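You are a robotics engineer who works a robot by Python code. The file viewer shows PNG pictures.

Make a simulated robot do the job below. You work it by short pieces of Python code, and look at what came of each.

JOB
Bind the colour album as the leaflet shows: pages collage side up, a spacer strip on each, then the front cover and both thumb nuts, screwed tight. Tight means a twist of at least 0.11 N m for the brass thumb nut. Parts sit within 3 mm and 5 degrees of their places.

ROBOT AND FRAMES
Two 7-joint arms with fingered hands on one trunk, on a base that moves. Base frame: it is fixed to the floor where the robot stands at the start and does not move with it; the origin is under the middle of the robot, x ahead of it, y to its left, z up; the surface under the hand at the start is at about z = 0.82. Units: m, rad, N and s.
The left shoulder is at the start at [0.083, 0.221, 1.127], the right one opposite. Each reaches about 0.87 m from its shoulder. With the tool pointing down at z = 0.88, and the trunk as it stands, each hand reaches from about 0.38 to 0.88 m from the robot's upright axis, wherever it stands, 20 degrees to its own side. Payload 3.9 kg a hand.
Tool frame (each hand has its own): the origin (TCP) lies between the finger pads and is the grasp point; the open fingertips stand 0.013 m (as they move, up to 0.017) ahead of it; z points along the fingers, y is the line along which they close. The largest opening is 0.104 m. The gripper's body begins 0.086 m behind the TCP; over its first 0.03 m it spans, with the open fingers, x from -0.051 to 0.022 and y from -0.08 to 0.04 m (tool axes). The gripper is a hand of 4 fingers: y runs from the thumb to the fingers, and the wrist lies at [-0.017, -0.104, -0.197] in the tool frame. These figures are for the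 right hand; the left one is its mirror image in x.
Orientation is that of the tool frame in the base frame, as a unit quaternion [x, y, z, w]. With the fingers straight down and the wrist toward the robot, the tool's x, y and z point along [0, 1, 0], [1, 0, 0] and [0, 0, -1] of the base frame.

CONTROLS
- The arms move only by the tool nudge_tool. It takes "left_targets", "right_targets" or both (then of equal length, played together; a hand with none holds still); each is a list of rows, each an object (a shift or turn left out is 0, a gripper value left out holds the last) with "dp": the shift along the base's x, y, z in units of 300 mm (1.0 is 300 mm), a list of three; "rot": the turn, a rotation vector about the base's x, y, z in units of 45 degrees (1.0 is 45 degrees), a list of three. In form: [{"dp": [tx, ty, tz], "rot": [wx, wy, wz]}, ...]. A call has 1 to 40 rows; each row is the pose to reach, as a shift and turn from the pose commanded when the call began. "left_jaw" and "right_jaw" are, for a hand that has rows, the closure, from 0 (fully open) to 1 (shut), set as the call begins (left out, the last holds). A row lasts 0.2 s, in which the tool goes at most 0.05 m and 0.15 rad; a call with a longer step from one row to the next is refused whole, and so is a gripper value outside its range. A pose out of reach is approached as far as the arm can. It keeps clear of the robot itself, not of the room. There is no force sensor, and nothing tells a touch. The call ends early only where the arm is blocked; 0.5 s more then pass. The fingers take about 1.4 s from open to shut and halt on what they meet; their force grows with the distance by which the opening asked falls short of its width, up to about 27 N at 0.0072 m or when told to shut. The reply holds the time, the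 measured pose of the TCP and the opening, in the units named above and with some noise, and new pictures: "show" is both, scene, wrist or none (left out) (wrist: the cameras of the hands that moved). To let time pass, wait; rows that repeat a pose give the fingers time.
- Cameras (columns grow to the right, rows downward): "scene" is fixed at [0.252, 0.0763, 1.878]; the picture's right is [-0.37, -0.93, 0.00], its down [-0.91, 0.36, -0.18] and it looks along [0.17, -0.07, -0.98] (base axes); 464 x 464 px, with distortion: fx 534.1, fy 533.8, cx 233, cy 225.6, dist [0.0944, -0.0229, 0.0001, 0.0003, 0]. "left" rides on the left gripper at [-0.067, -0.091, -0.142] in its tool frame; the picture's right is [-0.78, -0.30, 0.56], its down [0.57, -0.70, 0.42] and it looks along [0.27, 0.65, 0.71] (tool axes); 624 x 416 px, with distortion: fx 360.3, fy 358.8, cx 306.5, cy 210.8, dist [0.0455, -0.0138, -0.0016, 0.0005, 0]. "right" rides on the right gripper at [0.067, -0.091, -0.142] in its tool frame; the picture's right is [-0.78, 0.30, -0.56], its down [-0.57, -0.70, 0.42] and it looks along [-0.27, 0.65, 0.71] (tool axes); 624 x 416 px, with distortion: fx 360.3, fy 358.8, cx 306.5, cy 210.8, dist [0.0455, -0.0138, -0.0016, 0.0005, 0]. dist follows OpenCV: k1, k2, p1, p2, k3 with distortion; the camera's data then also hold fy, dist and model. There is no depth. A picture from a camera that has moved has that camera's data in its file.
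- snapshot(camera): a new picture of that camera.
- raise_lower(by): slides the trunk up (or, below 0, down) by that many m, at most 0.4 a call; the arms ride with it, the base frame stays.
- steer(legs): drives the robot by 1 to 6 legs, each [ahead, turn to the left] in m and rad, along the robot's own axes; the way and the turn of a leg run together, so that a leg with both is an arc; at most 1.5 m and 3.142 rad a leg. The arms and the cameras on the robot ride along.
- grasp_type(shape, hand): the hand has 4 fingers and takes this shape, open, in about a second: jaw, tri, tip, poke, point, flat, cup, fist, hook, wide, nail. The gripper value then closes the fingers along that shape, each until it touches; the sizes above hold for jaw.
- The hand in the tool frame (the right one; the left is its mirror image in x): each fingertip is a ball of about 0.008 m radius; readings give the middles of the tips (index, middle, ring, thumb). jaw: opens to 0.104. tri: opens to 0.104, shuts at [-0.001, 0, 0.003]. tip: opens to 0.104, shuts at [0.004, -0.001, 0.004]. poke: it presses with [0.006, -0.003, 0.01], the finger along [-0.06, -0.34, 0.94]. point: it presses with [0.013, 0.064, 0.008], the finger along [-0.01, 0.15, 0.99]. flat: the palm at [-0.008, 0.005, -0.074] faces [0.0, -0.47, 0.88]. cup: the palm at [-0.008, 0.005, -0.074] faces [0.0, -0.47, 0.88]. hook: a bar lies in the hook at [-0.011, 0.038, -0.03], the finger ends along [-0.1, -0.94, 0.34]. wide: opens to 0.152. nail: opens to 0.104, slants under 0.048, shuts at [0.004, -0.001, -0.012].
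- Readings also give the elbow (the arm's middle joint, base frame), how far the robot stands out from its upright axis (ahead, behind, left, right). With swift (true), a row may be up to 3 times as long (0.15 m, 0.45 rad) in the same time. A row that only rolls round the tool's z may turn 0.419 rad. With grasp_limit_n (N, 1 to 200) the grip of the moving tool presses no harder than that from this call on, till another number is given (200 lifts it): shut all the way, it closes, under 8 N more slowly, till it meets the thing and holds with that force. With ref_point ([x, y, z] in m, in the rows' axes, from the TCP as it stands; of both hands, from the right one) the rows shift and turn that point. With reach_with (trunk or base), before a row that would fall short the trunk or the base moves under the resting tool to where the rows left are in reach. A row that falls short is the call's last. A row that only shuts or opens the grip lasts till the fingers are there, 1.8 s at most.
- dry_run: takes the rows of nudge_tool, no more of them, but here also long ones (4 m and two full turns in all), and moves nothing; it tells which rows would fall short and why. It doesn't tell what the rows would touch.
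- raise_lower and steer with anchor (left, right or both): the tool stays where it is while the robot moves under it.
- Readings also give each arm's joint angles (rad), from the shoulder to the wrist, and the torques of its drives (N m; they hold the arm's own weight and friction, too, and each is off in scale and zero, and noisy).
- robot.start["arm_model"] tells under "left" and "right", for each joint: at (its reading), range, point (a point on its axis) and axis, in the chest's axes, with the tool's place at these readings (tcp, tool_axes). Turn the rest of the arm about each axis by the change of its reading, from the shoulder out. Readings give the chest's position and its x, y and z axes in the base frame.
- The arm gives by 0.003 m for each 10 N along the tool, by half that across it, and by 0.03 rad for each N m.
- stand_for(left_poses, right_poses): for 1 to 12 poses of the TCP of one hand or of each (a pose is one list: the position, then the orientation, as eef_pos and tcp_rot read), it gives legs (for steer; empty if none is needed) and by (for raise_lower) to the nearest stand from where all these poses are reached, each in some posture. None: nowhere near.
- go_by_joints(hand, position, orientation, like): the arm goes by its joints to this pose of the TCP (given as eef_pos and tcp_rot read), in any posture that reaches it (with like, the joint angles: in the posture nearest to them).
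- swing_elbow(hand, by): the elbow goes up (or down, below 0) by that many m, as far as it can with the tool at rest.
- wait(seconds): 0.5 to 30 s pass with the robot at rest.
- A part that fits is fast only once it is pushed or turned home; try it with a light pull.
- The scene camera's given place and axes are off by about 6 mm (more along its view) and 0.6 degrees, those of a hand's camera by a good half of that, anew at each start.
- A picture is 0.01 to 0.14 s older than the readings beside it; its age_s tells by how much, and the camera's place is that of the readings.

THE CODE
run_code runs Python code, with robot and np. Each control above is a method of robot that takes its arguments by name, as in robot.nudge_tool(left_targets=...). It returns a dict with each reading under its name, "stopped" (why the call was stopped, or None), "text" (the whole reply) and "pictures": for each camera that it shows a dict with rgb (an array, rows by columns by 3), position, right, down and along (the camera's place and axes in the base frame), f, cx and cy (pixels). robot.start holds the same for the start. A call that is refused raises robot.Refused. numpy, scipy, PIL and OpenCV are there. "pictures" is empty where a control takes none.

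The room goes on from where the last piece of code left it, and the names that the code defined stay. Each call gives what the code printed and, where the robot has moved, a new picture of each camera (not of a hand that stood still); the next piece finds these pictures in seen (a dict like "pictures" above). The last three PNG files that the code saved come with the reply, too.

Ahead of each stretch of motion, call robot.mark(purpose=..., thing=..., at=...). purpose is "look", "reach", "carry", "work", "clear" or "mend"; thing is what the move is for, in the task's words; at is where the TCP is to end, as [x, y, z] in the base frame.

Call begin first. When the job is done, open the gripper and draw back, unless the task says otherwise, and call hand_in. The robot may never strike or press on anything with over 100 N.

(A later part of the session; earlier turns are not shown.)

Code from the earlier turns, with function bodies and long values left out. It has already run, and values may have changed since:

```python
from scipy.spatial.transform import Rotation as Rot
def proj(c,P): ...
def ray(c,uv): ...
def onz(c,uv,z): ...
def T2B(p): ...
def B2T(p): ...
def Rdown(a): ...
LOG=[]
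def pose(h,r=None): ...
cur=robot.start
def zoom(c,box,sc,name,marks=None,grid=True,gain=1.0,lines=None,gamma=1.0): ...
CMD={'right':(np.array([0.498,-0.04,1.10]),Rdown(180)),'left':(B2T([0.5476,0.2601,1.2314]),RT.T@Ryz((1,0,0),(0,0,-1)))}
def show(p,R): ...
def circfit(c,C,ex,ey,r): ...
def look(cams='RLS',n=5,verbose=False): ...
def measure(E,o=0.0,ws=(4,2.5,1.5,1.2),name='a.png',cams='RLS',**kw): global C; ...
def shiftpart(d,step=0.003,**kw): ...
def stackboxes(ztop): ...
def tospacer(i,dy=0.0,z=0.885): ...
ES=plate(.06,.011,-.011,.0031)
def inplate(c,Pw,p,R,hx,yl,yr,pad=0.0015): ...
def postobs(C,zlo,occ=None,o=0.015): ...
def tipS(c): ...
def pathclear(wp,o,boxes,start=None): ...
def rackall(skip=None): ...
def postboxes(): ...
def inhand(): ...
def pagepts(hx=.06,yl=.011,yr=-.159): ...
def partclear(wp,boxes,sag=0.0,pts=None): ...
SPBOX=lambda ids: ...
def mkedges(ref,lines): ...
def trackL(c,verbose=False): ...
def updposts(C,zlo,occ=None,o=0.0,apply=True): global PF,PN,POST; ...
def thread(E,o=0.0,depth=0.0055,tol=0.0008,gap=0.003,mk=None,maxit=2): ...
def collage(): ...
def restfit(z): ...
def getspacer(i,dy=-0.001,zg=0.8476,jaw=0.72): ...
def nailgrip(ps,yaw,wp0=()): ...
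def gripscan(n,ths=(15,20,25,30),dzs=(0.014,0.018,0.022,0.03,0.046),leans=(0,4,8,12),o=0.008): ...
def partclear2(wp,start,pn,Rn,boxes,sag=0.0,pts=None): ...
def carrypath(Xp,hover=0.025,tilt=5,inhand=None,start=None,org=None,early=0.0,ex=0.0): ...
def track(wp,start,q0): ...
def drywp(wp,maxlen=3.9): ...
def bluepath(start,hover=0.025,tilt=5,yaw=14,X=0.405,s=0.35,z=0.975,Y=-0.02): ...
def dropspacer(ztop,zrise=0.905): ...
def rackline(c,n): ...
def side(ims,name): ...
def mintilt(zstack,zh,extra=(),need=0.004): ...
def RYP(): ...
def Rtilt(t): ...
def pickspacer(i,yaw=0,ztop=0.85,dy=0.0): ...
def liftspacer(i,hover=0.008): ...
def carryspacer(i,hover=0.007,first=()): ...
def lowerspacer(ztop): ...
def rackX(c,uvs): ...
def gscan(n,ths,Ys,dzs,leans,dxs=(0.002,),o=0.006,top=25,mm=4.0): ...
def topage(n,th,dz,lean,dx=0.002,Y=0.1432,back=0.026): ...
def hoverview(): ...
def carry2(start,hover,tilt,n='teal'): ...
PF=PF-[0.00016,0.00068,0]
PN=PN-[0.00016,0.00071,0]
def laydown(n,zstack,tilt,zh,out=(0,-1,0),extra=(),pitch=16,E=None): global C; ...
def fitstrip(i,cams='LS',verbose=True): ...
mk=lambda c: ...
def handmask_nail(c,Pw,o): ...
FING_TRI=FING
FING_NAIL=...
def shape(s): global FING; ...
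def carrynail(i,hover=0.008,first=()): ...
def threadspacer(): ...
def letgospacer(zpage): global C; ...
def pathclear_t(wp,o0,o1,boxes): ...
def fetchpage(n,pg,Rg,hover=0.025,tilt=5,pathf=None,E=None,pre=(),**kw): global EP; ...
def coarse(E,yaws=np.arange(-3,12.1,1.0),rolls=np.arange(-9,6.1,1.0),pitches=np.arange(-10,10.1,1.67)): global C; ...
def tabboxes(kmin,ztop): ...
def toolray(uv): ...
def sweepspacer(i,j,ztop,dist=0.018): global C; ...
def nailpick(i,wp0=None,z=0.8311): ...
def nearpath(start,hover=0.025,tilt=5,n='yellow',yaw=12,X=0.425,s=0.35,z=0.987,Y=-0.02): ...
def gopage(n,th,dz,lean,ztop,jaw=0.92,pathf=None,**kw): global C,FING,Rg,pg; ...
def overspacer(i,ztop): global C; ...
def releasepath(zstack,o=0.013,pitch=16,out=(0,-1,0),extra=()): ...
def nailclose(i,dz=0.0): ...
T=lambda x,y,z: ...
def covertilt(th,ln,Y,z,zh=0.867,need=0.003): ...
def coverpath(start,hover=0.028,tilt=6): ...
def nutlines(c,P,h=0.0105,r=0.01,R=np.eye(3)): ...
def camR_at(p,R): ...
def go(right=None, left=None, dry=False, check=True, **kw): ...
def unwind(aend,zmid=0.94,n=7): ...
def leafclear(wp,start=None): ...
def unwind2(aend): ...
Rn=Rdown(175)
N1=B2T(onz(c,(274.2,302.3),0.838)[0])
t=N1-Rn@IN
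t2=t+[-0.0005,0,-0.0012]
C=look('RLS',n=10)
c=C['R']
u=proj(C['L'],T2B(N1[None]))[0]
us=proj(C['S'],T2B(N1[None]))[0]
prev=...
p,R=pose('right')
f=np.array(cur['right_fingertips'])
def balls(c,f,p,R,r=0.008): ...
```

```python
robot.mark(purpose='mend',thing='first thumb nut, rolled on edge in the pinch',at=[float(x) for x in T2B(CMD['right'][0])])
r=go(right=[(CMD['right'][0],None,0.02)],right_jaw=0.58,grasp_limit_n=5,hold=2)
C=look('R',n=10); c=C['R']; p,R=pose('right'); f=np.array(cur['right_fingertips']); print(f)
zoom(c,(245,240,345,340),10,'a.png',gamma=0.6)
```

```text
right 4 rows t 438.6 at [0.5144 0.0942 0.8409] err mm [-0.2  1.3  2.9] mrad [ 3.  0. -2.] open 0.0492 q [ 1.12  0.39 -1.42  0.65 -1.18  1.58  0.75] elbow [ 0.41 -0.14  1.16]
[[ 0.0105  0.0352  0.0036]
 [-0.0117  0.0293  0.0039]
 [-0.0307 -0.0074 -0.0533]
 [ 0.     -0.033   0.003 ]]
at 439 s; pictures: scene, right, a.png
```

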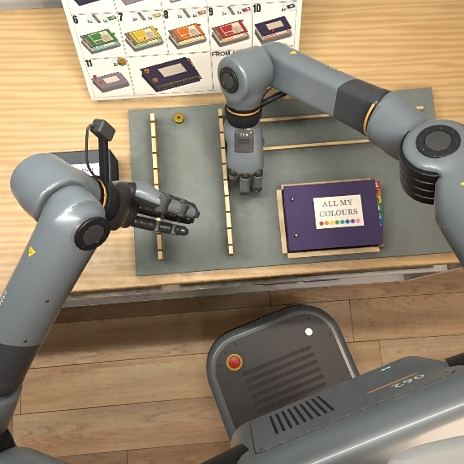

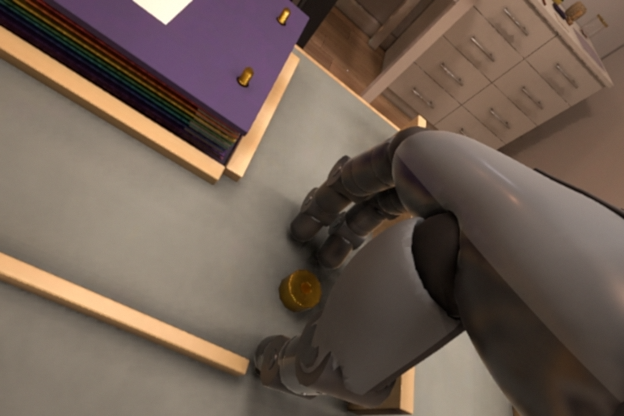

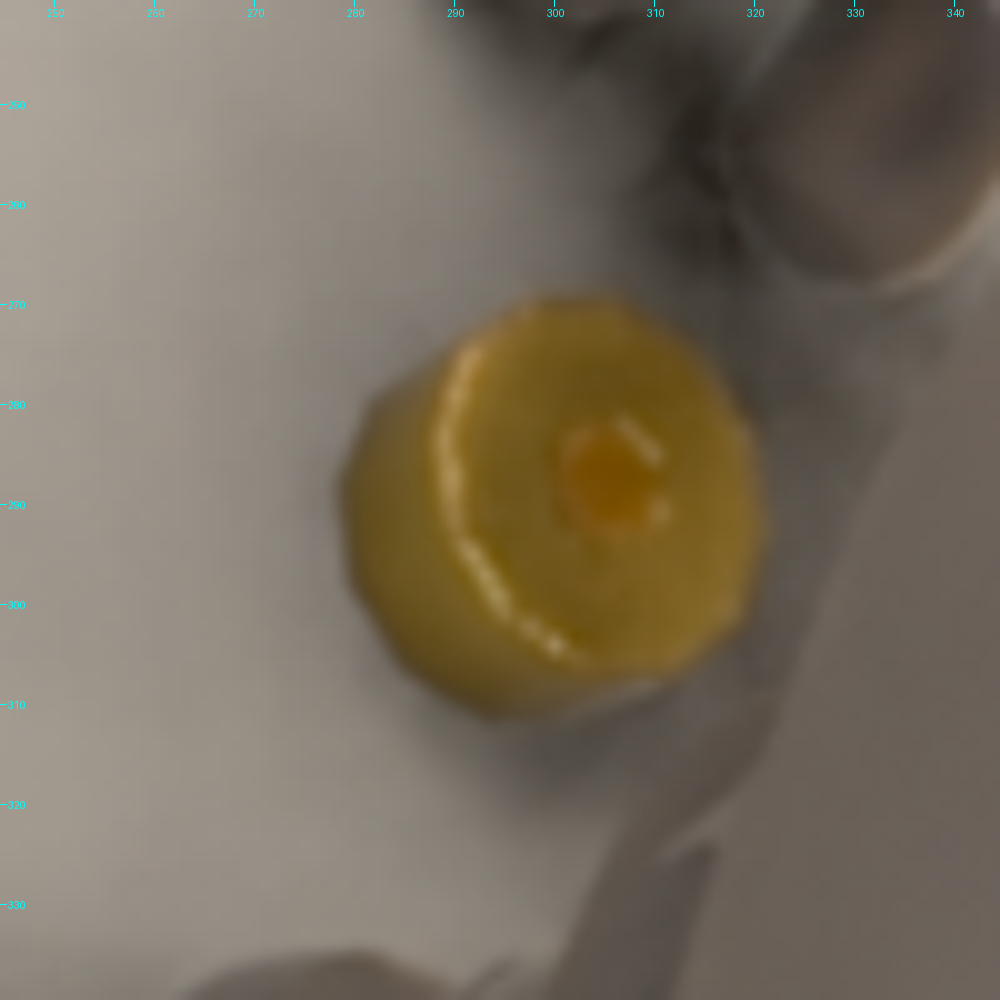

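```python
def nutfit(c,P,R=np.eye(3),r=0.00925):
    Cc,d=circfit(c,np.array(P,float),R[:,0],R[:,1],r); return Cc,d
N1=B2T(onz(c,(305.3,288.0),0.838)[0]); print(N1, nutfit(c,N1))
INL=np.array([-0.0015,0.001,0.002])
Rn2=Rot.from_rotvec(Rn[:,0]*np.radians(-1.5)).as_matrix()@Rn
print('thumb minus finger height',(Rn2@np.array([0,-0.0165,0.003]))[2]-(Rn2@np.array([0,0.0145,0.004]))[2])
t=N1-Rn2@INL; t[2]=0.8398; t[1]-=0.0008; print(t)
robot.mark(purpose='mend',thing='first thumb nut, grip anew',at=[float(x) for x in T2B(t)])
r=go(right=[(t+[0,0,0.002],Rn2,0.008),(t,Rn2,0.004)],right_jaw=0.72,hold=1)
C=look('R',n=6); c=C['R']; p,R=pose('right'); f=np.array(cur['right_fingertips']); print(f, R.T@(N1-p))
zoom(c,(245,235,345,335),9,'a.png',gamma=0.6,lines=balls(c,f[[0,1,3]],p,R)+nutlines(c,N1,0.010,0.00925))
```

```text
[0.5114 0.0988 0.838 ] (array([0.5115, 0.0986, 0.838 ]), np.float64(0.01958103760024122))
thumb minus finger height 0.00018817192743148968
[0.5123 0.0965 0.8398]
right 4 rows t 439.9 at [0.5123 0.0974 0.84  ] err mm [-0.   0.9  0.2] mrad [ 1. -0. -1.] open 0.0321 q [ 1.12  0.36 -1.42  0.6  -1.17  1.6   0.74] elbow [ 0.41 -0.13  1.16]
[[ 0.0086  0.0262  0.0035]
 [-0.0114  0.0194  0.0026]
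 [-0.0304 -0.0045 -0.0627]
 [ 0.0011 -0.021   0.0026]] [-0.0014  0.0009  0.002 ]
at 440 s; pictures: scene, right, a.png
```

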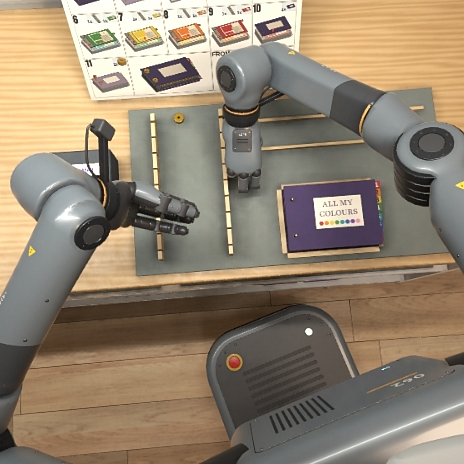

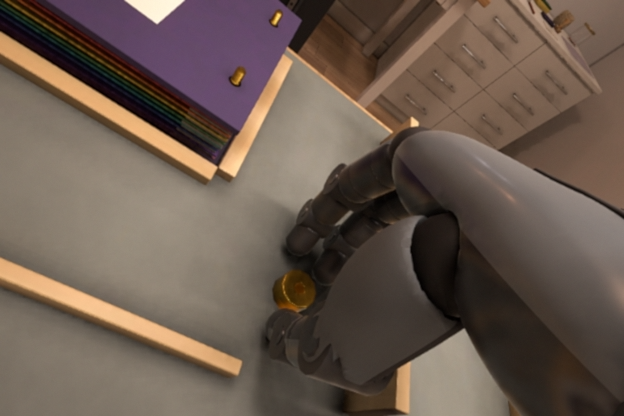

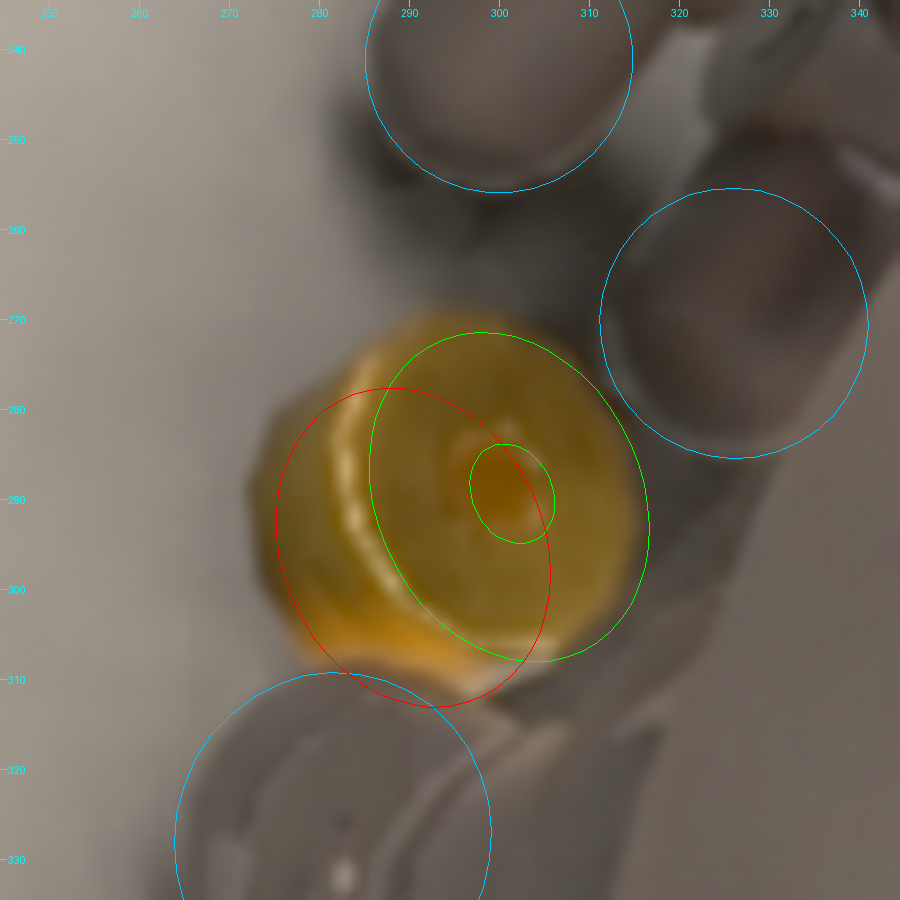

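```python
r=go(right=[(CMD['right'][0],None,0.02)],right_jaw=1.0,grasp_limit_n=5,hold=2)
C=look('R',n=8); c=C['R']; p,R=pose('right'); f=np.array(cur['right_fingertips']); print(f, R.T@(N1-p))
def circum(f):
    f=np.array(f)[[0,1,3]]; A=2*(f[:2,:2]-f[2,:2]); b=(f[:2,:2]**2).sum(1)-(f[2,:2]**2).sum(); x=np.linalg.solve(A,b); return np.round(x*1e3,1),round(np.linalg.norm(f[2,:2]-x)*1e3,1)
print(circum(f))
zoom(c,(245,235,345,335),9,'a.png',gamma=0.6,lines=balls(c,f[[0,1,3]],p,R))
```

```text
right 4 rows t 442.4 at [0.512  0.0976 0.84  ] err mm [-0.3  1.1  0.2] mrad [0. 3. 1.] open 0.0144 q [ 1.12  0.36 -1.42  0.6  -1.17  1.6   0.74] elbow [ 0.41 -0.13  1.16]
[[ 0.0082  0.0168  0.0033]
 [-0.0111  0.0122  0.0039]
 [-0.0304 -0.0045 -0.0627]
 [ 0.0007 -0.0123  0.0026]] [-0.0012  0.0006  0.002 ]
(array([1.3, 3.1]), np.float64(15.4))
at 442 s; pictures: scene, right, a.png
```

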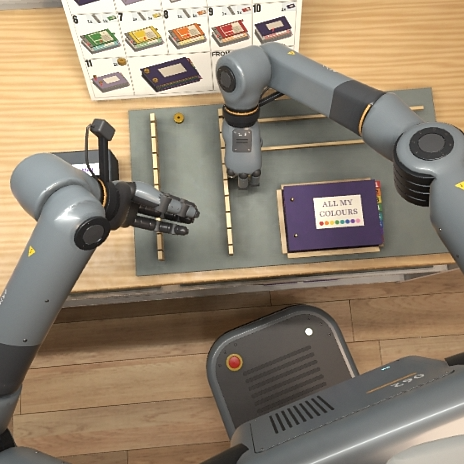

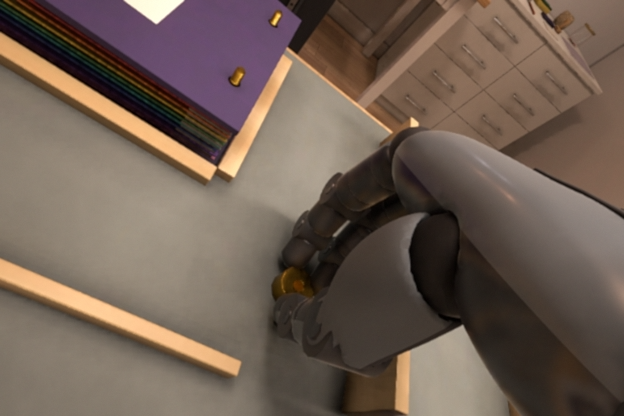

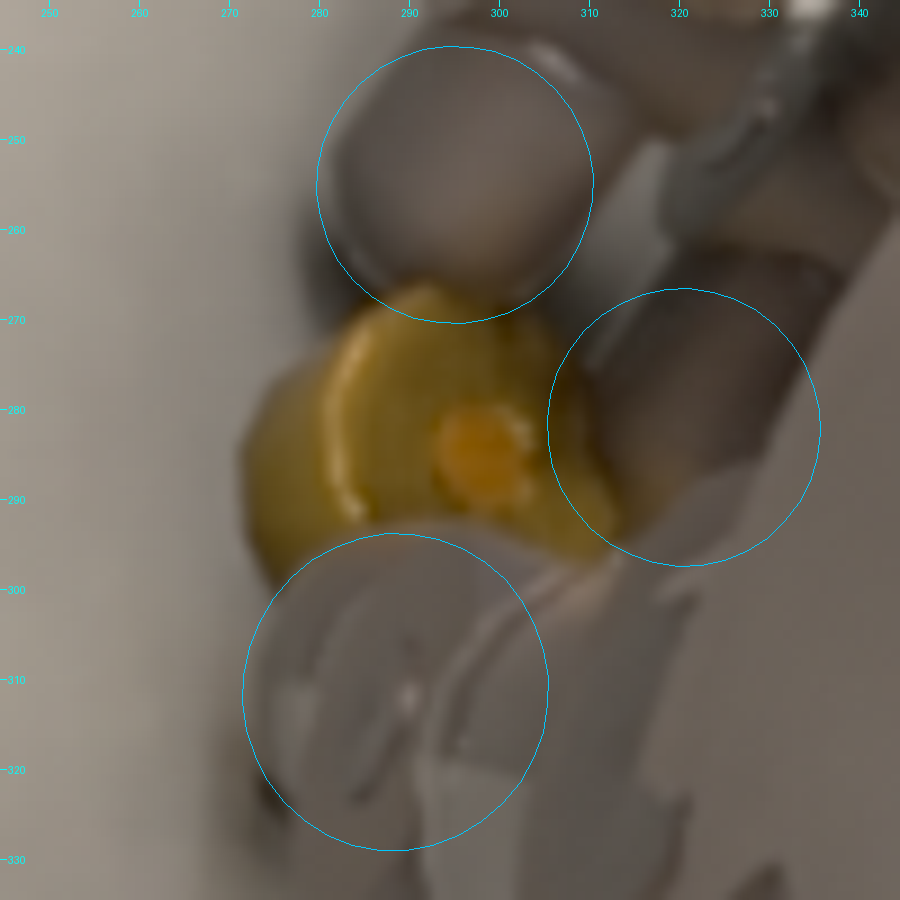

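```python
Cprev=c
p0=CMD['right'][0].copy()
robot.mark(purpose='carry',thing='first thumb nut',at=[float(x) for x in T2B(np.array([PF[0],PF[1],0.884]))])
r=go(right=[(p0+[0,0,0.03],None,0.008)])
C=look('R',n=8); c=C['R']; p,R=pose('right'); f=np.array(cur['right_fingertips']); print(f,circum(f))
zoom(c,(245,235,345,335),9,'a.png',gamma=0.6,lines=balls(c,f[[0,1,3]],p,R))
```

```text
right 5 rows t 443.9 at [0.5123 0.0974 0.8693] err mm [-0.   0.9 -0.5] mrad [ 0.  3. -2.] open 0.0084 q [ 1.14  0.43 -1.4   0.72 -1.16  1.62  0.8 ] elbow [ 0.42 -0.15  1.17]
[[ 0.008   0.0154  0.0041]
 [-0.0111  0.0093  0.004 ]
 [-0.0301 -0.005  -0.0607]
 [-0.0009 -0.0106  0.0026]] (array([1.4, 3.1]), np.float64(13.9))
at 444 s; pictures: scene, right, a.png
```

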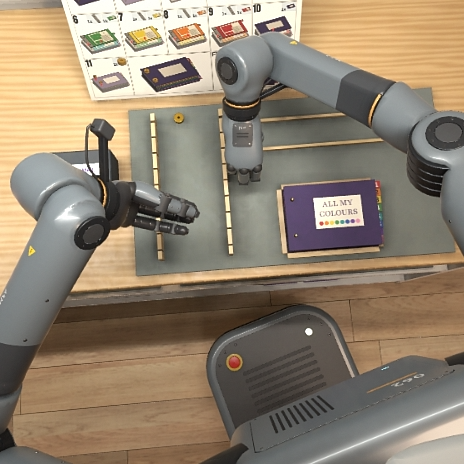

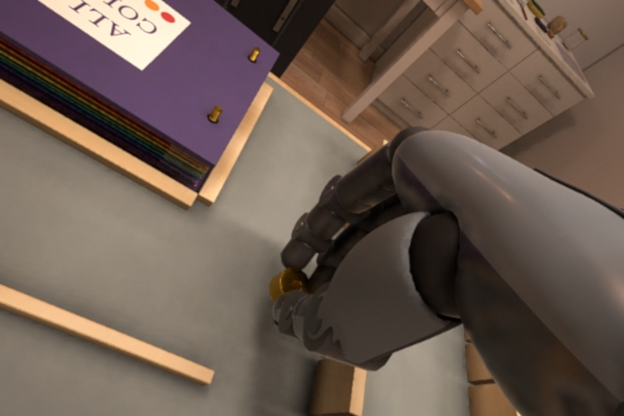

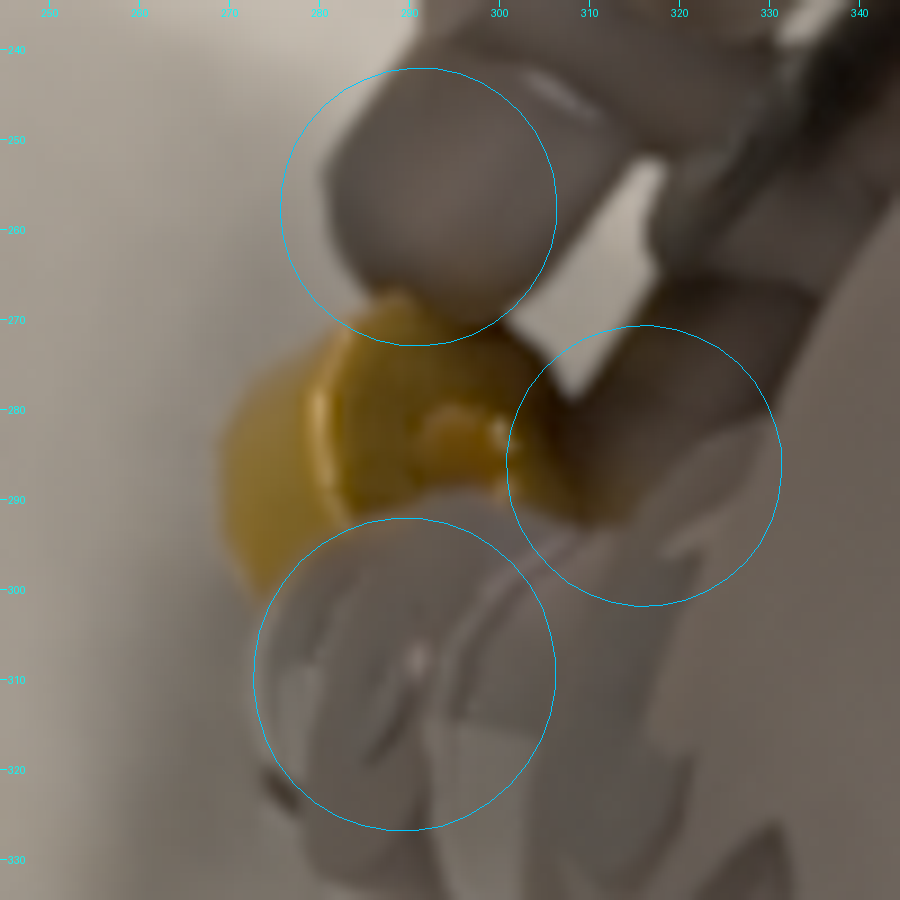

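```python
def Rz(d): return Rot.from_rotvec([0,0,np.radians(d)]).as_matrix()
def rayz(c,uv,zt):
    # point of the pixel's ray at tool height zt, in the tool frame (camera rides on the tool)
    p,R=pose('right'); o=R.T@(B2T(c['position'])-p); d=R.T@B2T(ray(c,uv)[0]); return o+d*(zt-o[2])/d[2]
print([ (j['range']) for j in robot.start['arm_model']['right']['joints']] if 'joints' in robot.start['arm_model']['right'] else robot.start['arm_model']['right'])
for zt in (0.001,0.002,0.003): print(rayz(c,(295.5,284.5),zt))
INH=np.array([0.0013,0.0028,0.0022])
Rp=Rz(25)@Rn2
tp=np.array([PF[0],PF[1],0.887])-Rp@INH
wp=[((0.495,0.075,0.895),Rz(8)@Rn2,0.025,1.5),(tp+[0,0,0.006],Rp,0.025),(tp,Rp,0.006)]
print(drywp(wp))
def arc(P,IN_,R0,d0,d1,z0=None,z1=None,step=20):
    n=max(1,int(np.ceil(abs(d1-d0)/step)));out=[]
    for k in range(1,n+1):
        d=d0+(d1-d0)*k/n;R=Rz(d)@R0;z=z0+(z1-z0)*k/n
        out.append((np.array([P[0],P[1],z])-R@IN_,R,0.03))
    return out
print(drywp(wp+arc(PF,INH,Rp,0,-210,0.88,0.878)))
```

```text
{'at': [1.11422, 1.49191, -0.58399, 1.79228, -1.70623, 1.44985, -2.55953], 'range': [[-1.15192, 2.96706], [-0.40143, 2.56563], [-2.56563, 2.56563], [0.03491, 2.51327], [-2.86234, 2.86234], [-2.00713, 2.00713], [-3.00197, 3.00197]], 'point': [[0.0698, -0.1535, 0.0001], [0.0882, -0.2196, 0.0111], [0.117, -0.3008, 0.0214], [0.2089, -0.4798, 0.0585], [0.304, -0.4451, 0.1088], [0.4472, -0.2671, 0.1817], [0.4803, -0.2671, 0.1378]], 'axis': [[-0.0001, -0.9553, 0.2955], [-0.4408, -0.2653, -0.8575], [0.3319, -0.9358, 0.1189], [-0.4528, -0.0475, 0.8904], [0.7344, 0.5464, 0.4026], [-0.4398, 0.8349, -0.3308], [0.6017, 0.0005, -0.7987]], 'slides': [False, False, False, False, False, False, False], 'tcp': [0.5516, -0.2502, -0.0148], 'tool_axes': [[-0.0009, 1.0, -0.0001],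 [1.0, 0.0009, -0.0001], [-0.0001, -0.0001, -1.0]]}
[0.0015 0.0015 0.001 ]
[0.0011 0.0021 0.002 ]
[0.0006 0.0027 0.003 ]
(7, 'every row is in reach\nright fingertips at the last pose, as now bent (base frame): [[0.414, -0.116, 0.886], [0.42, -0.096, 0.886], [0.435, -0.077, 0.951], [0.441, -0.106, 0.886]]')
(35, 'every row is in reach\nright fingertips at the last pose, as now bent (base frame): [[0.442, -0.108, 0.877], [0.427, -0.122, 0.877], [0.404, -0.132, 0.942], [0.414, -0.103, 0.877]]')
at 444 s; pictures: scene
```

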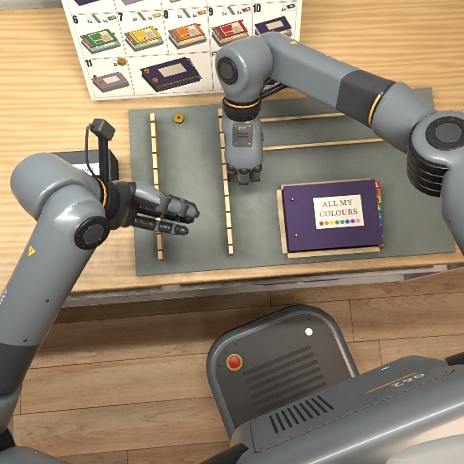

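```python
INH=np.array([0.001,0.0025,0.0025]); tp=np.array([PF[0],PF[1],0.888])-Rp@INH
wp=[((0.495,0.075,0.896),Rz(8)@Rn2,0.022,1.5),(tp+[0,0,0.005],Rp,0.022),(tp,Rp,0.006)]
r=go(right=wp,hold=1)
def postlines(c,P,z0=0.8647,z1=0.872):
    a=np.linspace(0,2*np.pi,25);ring=np.c_[np.cos(a),np.sin(a),0*a]
    return [(proj(c,T2B(np.array([P[0],P[1],z])+ring*rr)),(255,0,255)) for z,rr in((z0,0.0022),(z1,0.00165))]
def nutview(P,name='a.png',n=8,box=(235,235,335,335)):
    global C,c,p,R,f
    C=look('R',n=n); c=C['R']; p,R=pose('right'); f=np.array(cur['right_fingertips']); print(np.round(f[[0,1,3]]*1e3,1).tolist(),circum(f),'open',cur['right_opening'],'tq',cur['right_joint torques'])
    return zoom(c,box,9,name,gamma=0.6,lines=postlines(c,P))
nutview(PF)
zoom(c,(200,100,420,340),4,'b.png',gamma=0.7,lines=postlines(c,PF)+postlines(c,PN))
```

```text
right 9 rows t 446.2 at [0.4414 0.024  0.891 ] err mm [-0.9  1.5  0.6] mrad [ 3.  0. -6.] open 0.0001 q [ 1.12  0.72 -1.45  1.3  -1.28  1.67  0.71] elbow [ 0.42 -0.23  1.2 ]
[[7.2, 7.6, 3.9], [-11.1, 3.6, 5.2], [0.0, -7.0, 4.0]] (array([-1.3,  2.7]), np.float64(9.8)) open 0.0001 tq [15.04, 6.21, 5.87, -0.4, 1.57, 0.75, -0.01]
at 447 s; pictures: scene, right, a.png, b.png
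```

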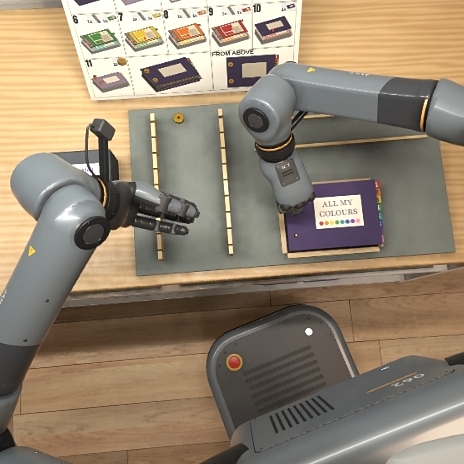

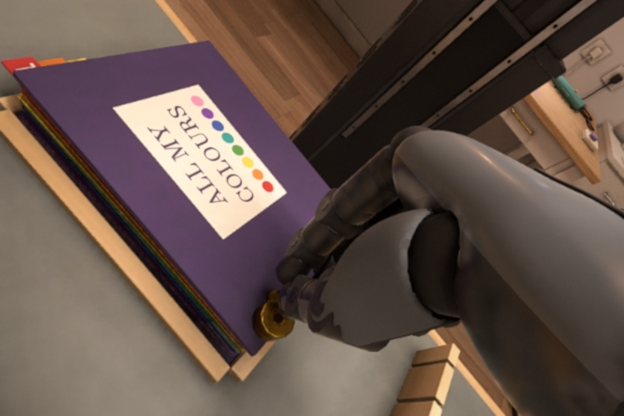

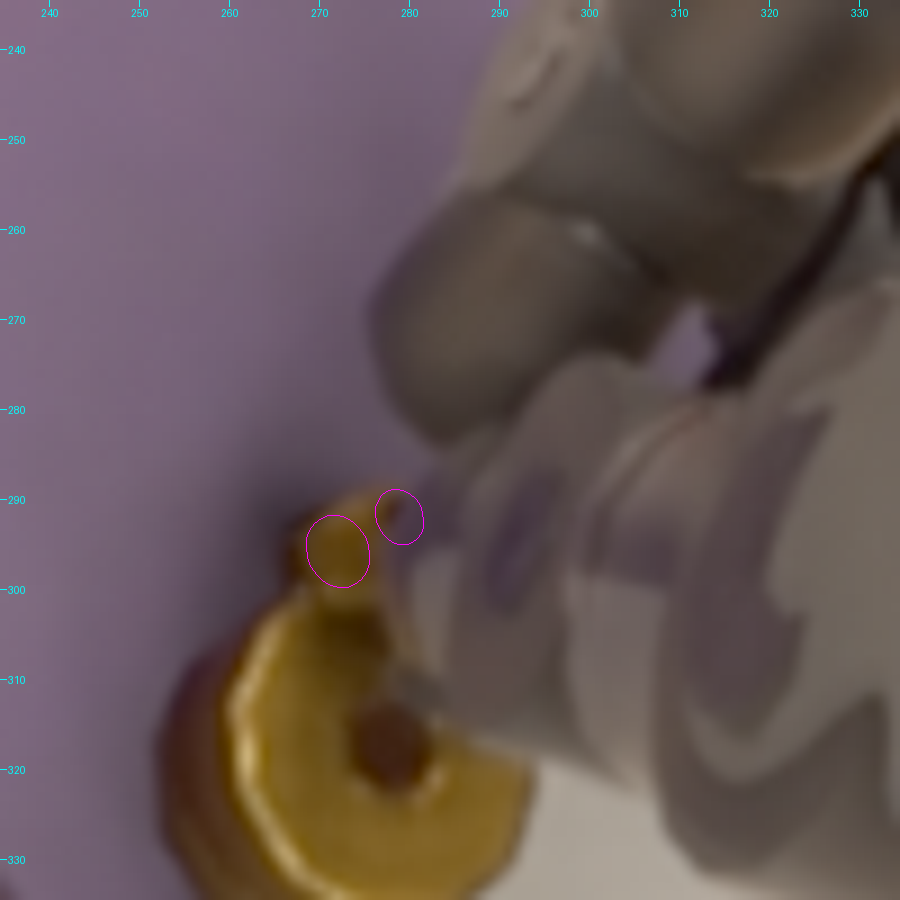

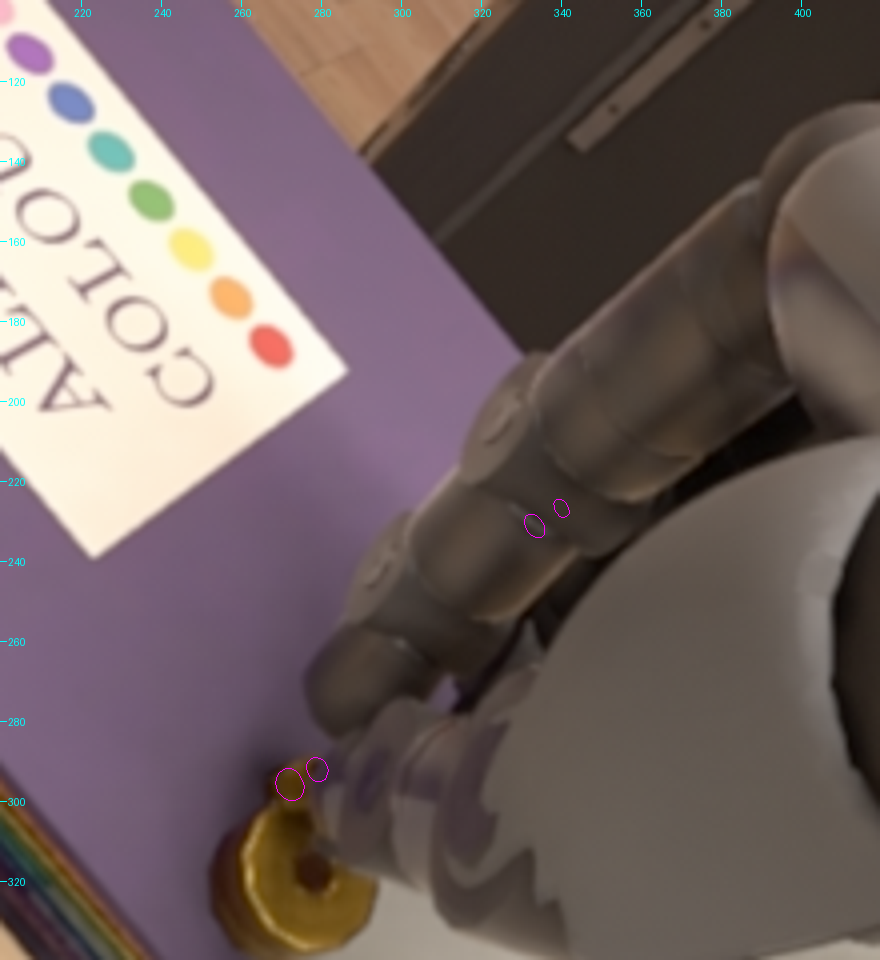

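```python
C=look('RLS',n=10); c=C['R']
for h_ in (0.009,0.010,0.011):
    N=B2T(onz(c,(277.6,317.3),0.8647+h_)[0]); print(h_,N,nutfit(c,N))
N=B2T(onz(c,(277.6,317.3),0.8747)[0])
u=proj(C['L'],T2B(N[None]))[0]
side([zoom(c,(240,280,310,350),11,None,gamma=0.6,lines=nutlines(c,N,0.010,0.0095)+postlines(c,PF)),zoom(C['L'],(u[0]-45,u[1]-45,u[0]+45,u[1]+45),8.5,None,gamma=0.6,lines=nutlines(C['L'],N,0.010,0.0095)+postlines(C['L'],PF))],'a.png')
print(FING_NAIL)
for L in LOG:
    if L['right_shape']=='nail':
        f=np.array(L['right_fingertips']); print(L['t'],L['right_opening'],np.round(f[[0,1,3]]*1e3,1).tolist(),np.round(B2T(L['right_eef_pos']),4))
print({k:(np.round(v[0].min(0),4),np.round(v[0].max(0),4)) for k,v in ES.items()})
```

```text
0.009 [0.4516 0.0287 0.8737] (array([0.4521, 0.029 , 0.8737]), np.float64(0.01883953202671878))
0.01 [0.4522 0.0285 0.8747] (array([0.4527, 0.0288, 0.8747]), np.float64(0.018721114924170567))
0.011 [0.4528 0.0282 0.8757] (array([0.4525, 0.0284, 0.8757]), np.float64(0.01968037383064479))
{'i': [(0.008, 0.0125, -0.0115, 0.008), (0.009, 0.03, -0.018, 0.0085), (0.011, 0.036, -0.043, 0.009), (0.012, 0.029, -0.083, 0.011)], 'm': [(-0.0106, -0.004, -0.052, 0.008), (-0.011, 0.0, -0.035, 0.0085), (-0.011, 0.023, -0.036, 0.009), (-0.011, 0.031, -0.082, 0.011)], 'r': [(-0.03, -0.006, -0.056, 0.008), (-0.031, -0.002, -0.038, 0.0085), (-0.033, 0.021, -0.039, 0.009), (-0.035, 0.027, -0.085, 0.011)], 't': [(0, -0.017, -0.013, 0.008), (0.001, -0.037, -0.021, 0.009), (0.003, -0.044, -0.055, 0.0105), (0.005, -0.028, -0.095, 0.015)]}
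204.1 0.0936 [[11.6, 53.8, 4.0], [-10.2, -4.4, -43.7], [0.0, -54.6, 3.0]] [0.4037 0.0201 0.8908]
206.8 0.0322 [[9.6, 22.8, -11.9], [-10.8, -4.1, -45.9], [0.9, -24.3, -12.9]] [ 0.5885 -0.1103  0.8571]
208.3 0.0164 [[9.0, 13.9, -13.6], [-10.8, -4.1, -45.9], [0.0, -16.8, -13.8]] [ 0.5894 -0.1104  0.8336]
209.2 0.006 [[7.9, 4.5, -11.8], [-10.8, -4.1, -45.9], [-0.7, -16.7, -12.2]] [ 0.5897 -0.1086  0.8349]
210.3 0.0279 [[8.6, 21.2, -11.9], [-10.8, -4.1, -45.9], [0.5, -22.7, -12.6]] [ 0.5899 -0.1096  0.8316]
211.8 0.0156 [[7.9, 13.0, -11.7], [-11.2, -3.2, -51.1], [0.0, -19.4, -13.4]] [ 0.5908 -0.11    0.8326]
213.4 0.0142 [[8.3, 13.1, -11.2], [-10.6, -3.3, -56.9], [-0.6, -17.7, -13.1]] [ 0.59   -0.1081  0.8477]
216.1 0.0142 [[8.3, 13.1, -11.2], [-10.6, -3.3, -56.9], [0.2, -18.4, -12.5]] [0.4093 0.0222 0.8733]
216.7 0.0142 [[8.3, 13.1, -11.2], [-10.6, -3.3, -56.9], [0.2, -18.4, -12.5]] [0.4112 0.0233 0.8683]
217.8 0.0141 [[8.3, 13.1, -11.2], [-10.6, -3.3, -56.9], [0.3, -17.6, -12.7]] [0.4118 0.0217 0.8611]
219.2 0.0299 [[9.2, 22.1, -11.1], [-10.2, -4.1, -46.1], [-0.4, -25.0, -13.0]] [0.4117 0.0216 0.861 ]
220.4 0.0299 [[9.2, 22.1, -11.1], [-10.2, -4.1, -46.1], [-0.4, -25.0, -13.0]] [0.4084 0.0214 0.9003]
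249.4 0.0943 [[11.9, 54.7, 4.2], [-10.9, -3.7, -42.3], [-0.3, -59.2, 1.2]] [ 0.5928 -0.0801  0.8728]
257.0 0.028 [[8.6, 21.0, -11.3], [-11.2, -2.9, -45.5], [0.8, -23.3, -12.8]] [ 0.5923 -0.0747  0.8309]
258.3 0.0157 [[7.9, 12.7, -12.0], [-10.9, -2.7, -50.2], [-0.1, -17.7, -13.3]] [ 0.5922 -0.0769  0.8303]
260.0 0.0142 [[7.3, 12.4, -11.9], [-11.5, -3.3, -50.3], [-0.1, -17.7, -13.3]] [ 0.5929 -0.0772  0.846 ]
262.5 0.0131 [[8.3, 13.3, -10.8], [-11.5, -3.3, -50.3], [0.3, -18.4, -13.3]] [0.41   0.0219 0.8727]
263.3 0.0131 [[8.3, 13.3, -10.8], [-11.5, -3.3, -50.3], [0.3, -18.4, -13.3]] [0.4094 0.02   0.868 ]
264.6 0.013 [[8.3, 13.3, -10.8], [-11.5, -3.3, -50.3], [0.3, -18.4, -13.3]] [0.4103 0.0206 0.8618]
265.9 0.0315 [[9.1, 23.9, -11.5], [-11.6, -3.1, -45.8], [1.2, -24.8, -13.1]] [0.4104 0.0207 0.8616]
266.9 0.0315 [[9.1, 23.9, -11.5], [-11.6, -3.1, -45.8], [1.2, -24.8, -13.1]] [0.4104 0.0202 0.8995]
292.5 0.0914 [[11.7, 56.8, 2.7], [-11.1, -2.4, -43.9], [-0.2, -59.4, 2.1]] [ 0.5875 -0.0261  0.8719]
299.2 0.0269 [[8.9, 20.5, -12.0], [-11.0, -2.6, -46.9], [0.4, -21.9, -13.6]] [ 0.5879 -0.0249  0.8312]
300.7 0.0158 [[8.4, 13.9, -12.1], [-11.7, -3.3, -51.7], [-0.2, -17.9, -12.3]] [ 0.589  -0.0246  0.832 ]
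302.4 0.0151 [[8.4, 13.9, -12.1], [-10.4, -1.9, -57.3], [-0.2, -17.9, -12.3]] [ 0.5881 -0.0258  0.8477]
304.6 0.015 [[8.4, 13.9, -12.1], [-10.4, -1.9, -57.3], [-0.2, -17.9, -12.3]] [0.4093 0.0218 0.8729]
305.3 0.015 [[8.4, 13.9, -12.1], [-10.4, -1.9, -57.3], [-0.2, -17.9, -12.3]] [0.4088 0.0229 0.8673]
306.6 0.015 [[8.4, 13.9, -12.1], [-10.4, -1.9, -57.3], [-0.2, -17.9, -12.3]] [0.4091 0.0208 0.8601]
308.2 0.0309 [[8.4, 21.7, -11.3], [-11.1, -3.3, -46.0], [1.1, -24.1, -12.7]] [0.4096 0.0216 0.8603]
309.2 0.0309 [[8.4, 21.7, -11.3], [-11.1, -3.3, -46.0], [1.1, -24.1, -12.7]] [0.4092 0.0214 0.9006]
338.5 0.0991 [[12.3, 57.7, 3.4], [-10.6, -2.1, -43.0], [-0.7, -59.2, 0.6]] [0.5913 0.003  0.8717]
341.7 0.028 [[9.5, 20.8, -11.6], [-10.9, -4.2, -45.7], [0.8, -21.9, -13.5]] [0.5909 0.0042 0.8319]
343.2 0.0174 [[7.5, 14.6, -11.7], [-10.6, -3.3, -49.7], [1.0, -17.7, -13.9]] [0.5925 0.0055 0.8307]
344.9 0.0136 [[8.2, 12.8, -12.1], [-11.2, -3.2, -52.5], [0.9, -16.3, -13.1]] [0.5914 0.0033 0.8455]
347.2 0.0131 [[8.2, 12.8, -12.1], [-11.2, -3.2, -52.5], [0.9, -16.3, -13.1]] [0.4102 0.0203 0.874 ]
348.1 0.0131 [[8.2, 12.8, -12.1], [-11.2, -3.2, -52.5], [0.9, -16.3, -13.1]] [0.4085 0.0198 0.8675]
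349.2 0.013 [[8.2, 12.8, -12.1], [-11.2, -3.2, -52.5], [0.9, -16.3, -13.1]] [0.4109 0.0221 0.8609]
350.6 0.0308 [[8.4, 22.3, -12.4], [-11.0, -3.8, -46.4], [-0.3, -24.4, -12.5]] [0.4108 0.022  0.8607]
351.8 0.0308 [[8.4, 22.3, -12.4], [-11.0, -3.8, -46.4], [-0.3, -24.4, -12.5]] [0.4097 0.0212 0.9   ]
378.3 0.0989 [[12.9, 57.6, 2.9], [-10.8, -2.8, -43.9], [-0.4, -60.4, 1.1]] [0.5898 0.0563 0.8719]
380.5 0.0285 [[8.9, 20.9, -11.7], [-11.5, -4.3, -46.2], [1.4, -23.6, -13.3]] [0.588  0.0557 0.8301]
381.9 0.0152 [[7.1, 13.8, -12.0], [-10.7, -3.8, -50.2], [-0.1, -18.5, -12.6]] [0.5882 0.0558 0.8325]
383.4 0.013 [[8.2, 12.0, -11.5], [-10.7, -3.8, -50.2], [-0.1, -18.5, -12.6]] [0.5885 0.0559 0.8471]
385.7 0.0129 [[8.2, 12.0, -11.5], [-10.7, -3.8, -50.2], [-0.1, -18.5, -12.6]] [0.4092 0.0208 0.8718]
386.4 0.0129 [[8.2, 12.0, -11.5], [-10.7, -3.8, -50.2], [-0.1, -18.5, -12.6]] [0.4082 0.0228 0.8673]
387.5 0.0129 [[8.2, 12.0, -11.5], [-10.7, -3.8, -50.2], [-0.1, -18.5, -12.6]] [0.4073 0.0233 0.8594]
388.9 0.0312 [[8.6, 22.9, -11.2], [-10.3, -3.8, -46.0], [1.3, -25.5, -13.2]] [0.4075 0.0233 0.8596]
390.1 0.0312 [[8.6, 22.9, -11.2], [-10.3, -3.8, -46.0], [1.3, -25.5, -13.2]] [0.4098 0.0212 0.9   ]
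392.8 0.0312 [[8.6, 22.9, -11.2], [-10.3, -3.8, -46.0], [1.3, -25.5, -13.2]] [ 0.3412 -0.0019  0.8535]
394.1 0.0313 [[9.6, 22.3, -11.9], [-10.3, -3.8, -46.0], [1.3, -25.5, -13.2]] [ 0.3433 -0.0024  0.8524]
395.7 0.0309 [[7.8, 22.7, -11.1], [-10.3, -3.8, -46.0], [1.3, -25.5, -13.2]] [ 0.3608 -0.0002  0.9021]
{'L': (array([-0.0552,  0.011 ,  0.    ]), array([0.0552, 0.011 , 0.    ])), 'F': (array([ 0.06  , -0.0077,  0.    ]), array([0.06  , 0.0077, 0.    ])), 'N': (array([-0.06  , -0.0077,  0.    ]), array([-0.06  ,  0.0077,  0.    ])), 'R': (array([-0.0552, -0.011 ,  0.    ]), array([ 0.0552, -0.011 ,  0.    ])), 'hF': (array([ 0.0319, -0.0031,  0.    ]), array([0.0381, 0.0031, 0.    ])), 'hN': (array([-0.0381, -0.0031,  0.    ]), array([-0.0319,  0.0031,  0.    ]))}
at 447 s; pictures: a.png
```

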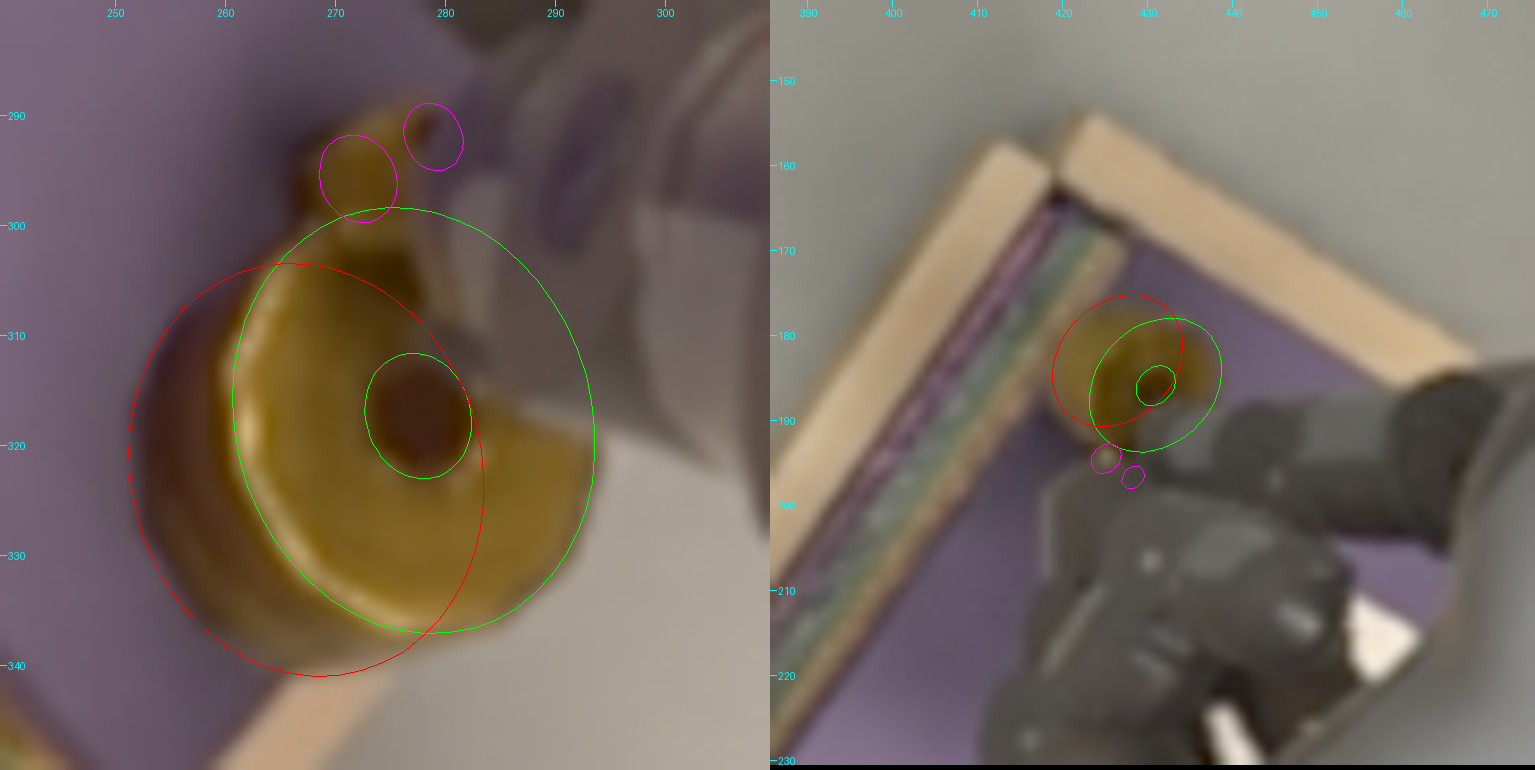

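```python
NC=np.array([0.4524,0.0286,0.8747])
INN=np.array([0.0043,-0.0012,0.0])
Rg=Rdown(146); tg=NC-Rg@INN; tg[2]=0.8617; print(tg)
robot.mark(purpose='mend',thing='first thumb nut, dropped on the cover: grip anew with the nails',at=[float(x) for x in T2B(tg)])
r=go(right=[(CMD['right'][0]+[0.002,0.001,0.008],Rz(-6)@Rp,0.025,1.2),(np.array([tg[0],tg[1],0.902]),Rg,0.03)])
shape('nail')
r=go(right=[(np.array([tg[0],tg[1],0.892]),Rg,0.003),(np.array([tg[0],tg[1],0.876]),Rg,0.008)],right_jaw=0.69,grasp_limit_n=5,hold=1)
C=look('RL',n=8); c=C['R']; p,R=pose('right'); f=np.array(cur['right_fingertips']); print(f)
u=proj(c,T2B(NC[None]))[0]; ul=proj(C['L'],T2B(NC[None]))[0]
side([zoom(c,(u[0]-50,u[1]-60,u[0]+60,u[1]+50),8,None,gamma=0.6,lines=nutlines(c,NC,0.010,0.0095)+postlines(c,PF)+balls(c,f[[0,3]],p,R)),zoom(C['L'],(ul[0]-45,ul[1]-45,ul[0]+45,ul[1]+45),7,None,gamma=0.6)],'a.png')
```

```text
[0.4538 0.0328 0.8617]
right 9 rows t 449.2 at [0.4542 0.0333 0.9024] err mm [0.4 0.4 0.4] mrad [-0.  7. -0.] open 0.0001 q [ 0.95  0.95 -1.3   1.48 -1.13  1.24  1.39] elbow [ 0.4  -0.3   1.19]
right 8 rows t 452.5 at [0.4537 0.0344 0.8758] err mm [-0.1  1.5 -0.2] mrad [-0.  7.  2.] open 0.0322 q [ 0.92  0.92 -1.32  1.43 -1.14  1.22  1.35] elbow [ 0.4  -0.3   1.18]
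[[ 0.0087  0.0228 -0.0109]
 [-0.0111 -0.0025 -0.0469]
 [-0.0303 -0.0072 -0.0534]
 [ 0.0007 -0.0254 -0.0129]]
at 452 s; pictures: scene, right, a.png
```

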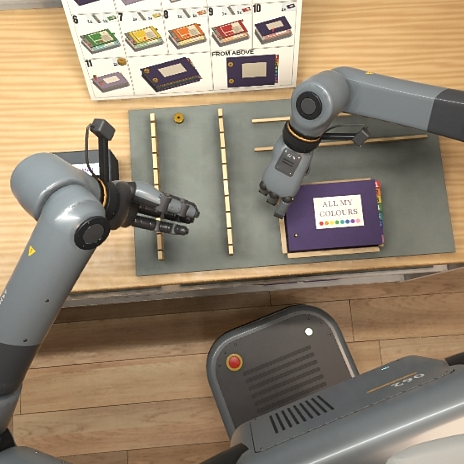

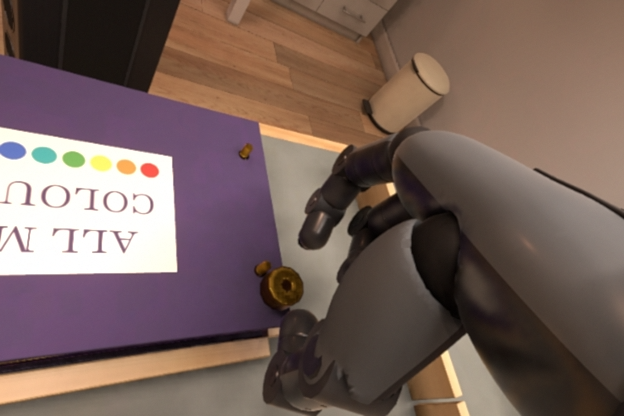

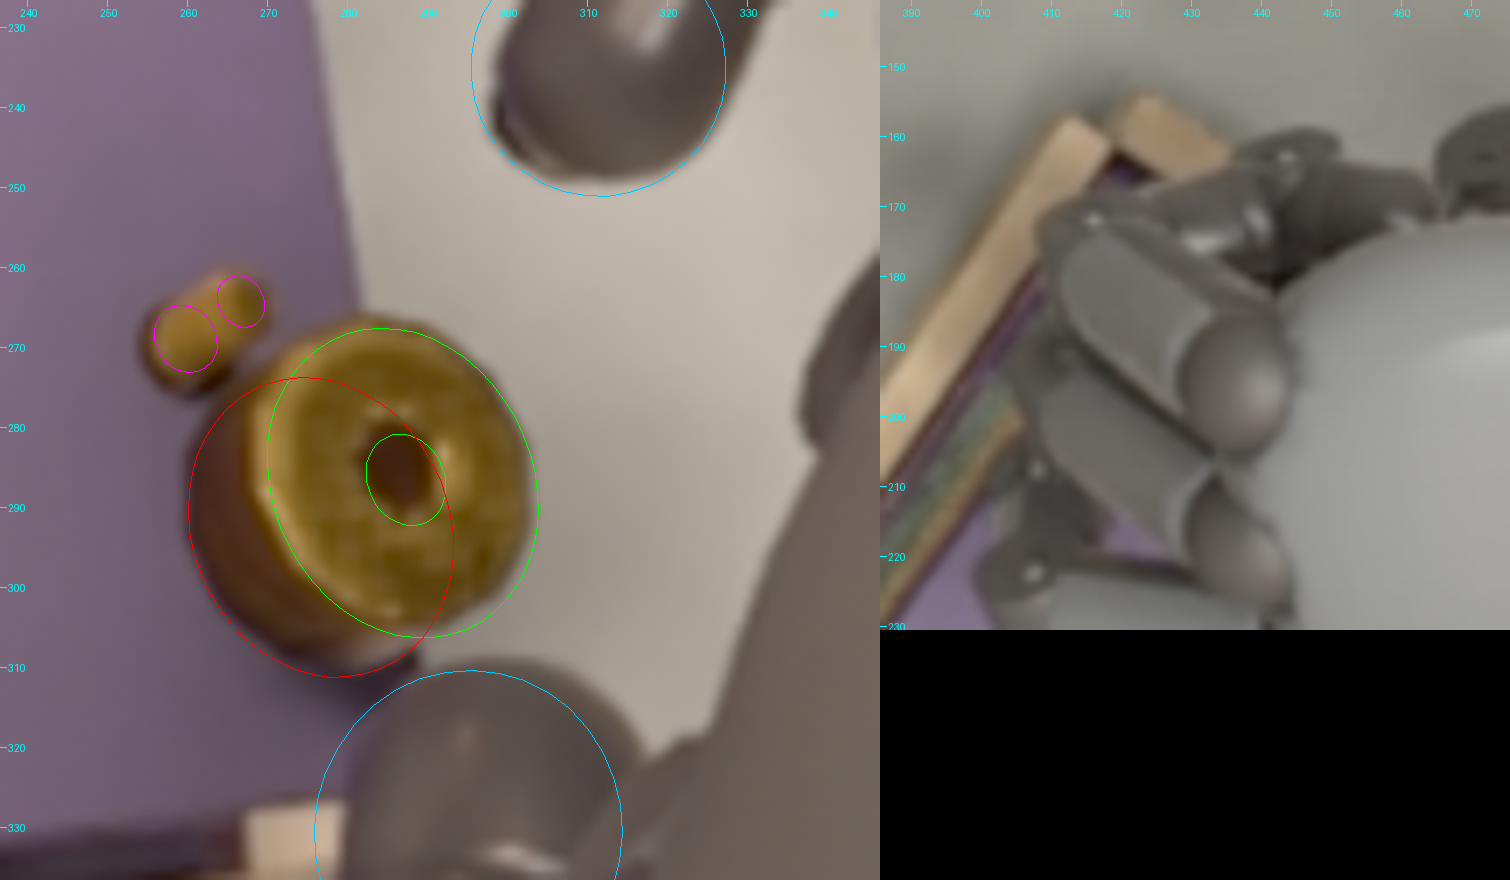

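```python
NC=np.array([0.4522,0.0287,0.8747]); tg=NC-Rg@INN; tg[2]=0.8618; tg[1]-=0.001
r=go(right=[(tg,Rg,0.005)],right_jaw=0.74,hold=1)
def nv(P,N,name='a.png',n=8):
    global C,c,p,R,f
    C=look('R',n=n); c=C['R']; p,R=pose('right'); f=np.array(cur['right_fingertips'])
    print(np.round(f[[0,1,3]]*1e3,1).tolist(),'open',cur['right_opening'],'tq',cur['right_joint torques'],'nut in tool',np.round(R.T@(N-p)*1e3,1))
    u=proj(c,T2B(N[None]))[0]
    side([zoom(c,(u[0]-50,u[1]-50,u[0]+40,u[1]+50),8,None,gamma=0.6),zoom(c,(u[0]-50,u[1]-50,u[0]+40,u[1]+50),8,None,gamma=0.6,lines=nutlines(c,N,0.010,0.0095)+postlines(c,P))],name)
nv(PF,NC)
```

```text
right 5 rows t 453.6 at [0.4546 0.0325 0.8623] err mm [1.  0.5 0.5] mrad [-0.  7.  2.] open 0.0263 q [ 0.91  0.89 -1.33  1.39 -1.14  1.21  1.32] elbow [ 0.4  -0.29  1.17]
[[8.5, 19.6, -11.5], [-11.1, -2.5, -46.9], [-0.3, -22.5, -13.5]] open 0.0263 tq [13.46, 8.19, 6.22, 0.62, 1.66, 0.29, -0.02] nut in tool [  4.5  -0.  -12.4]
at 454 s; pictures: scene, right, a.png
```

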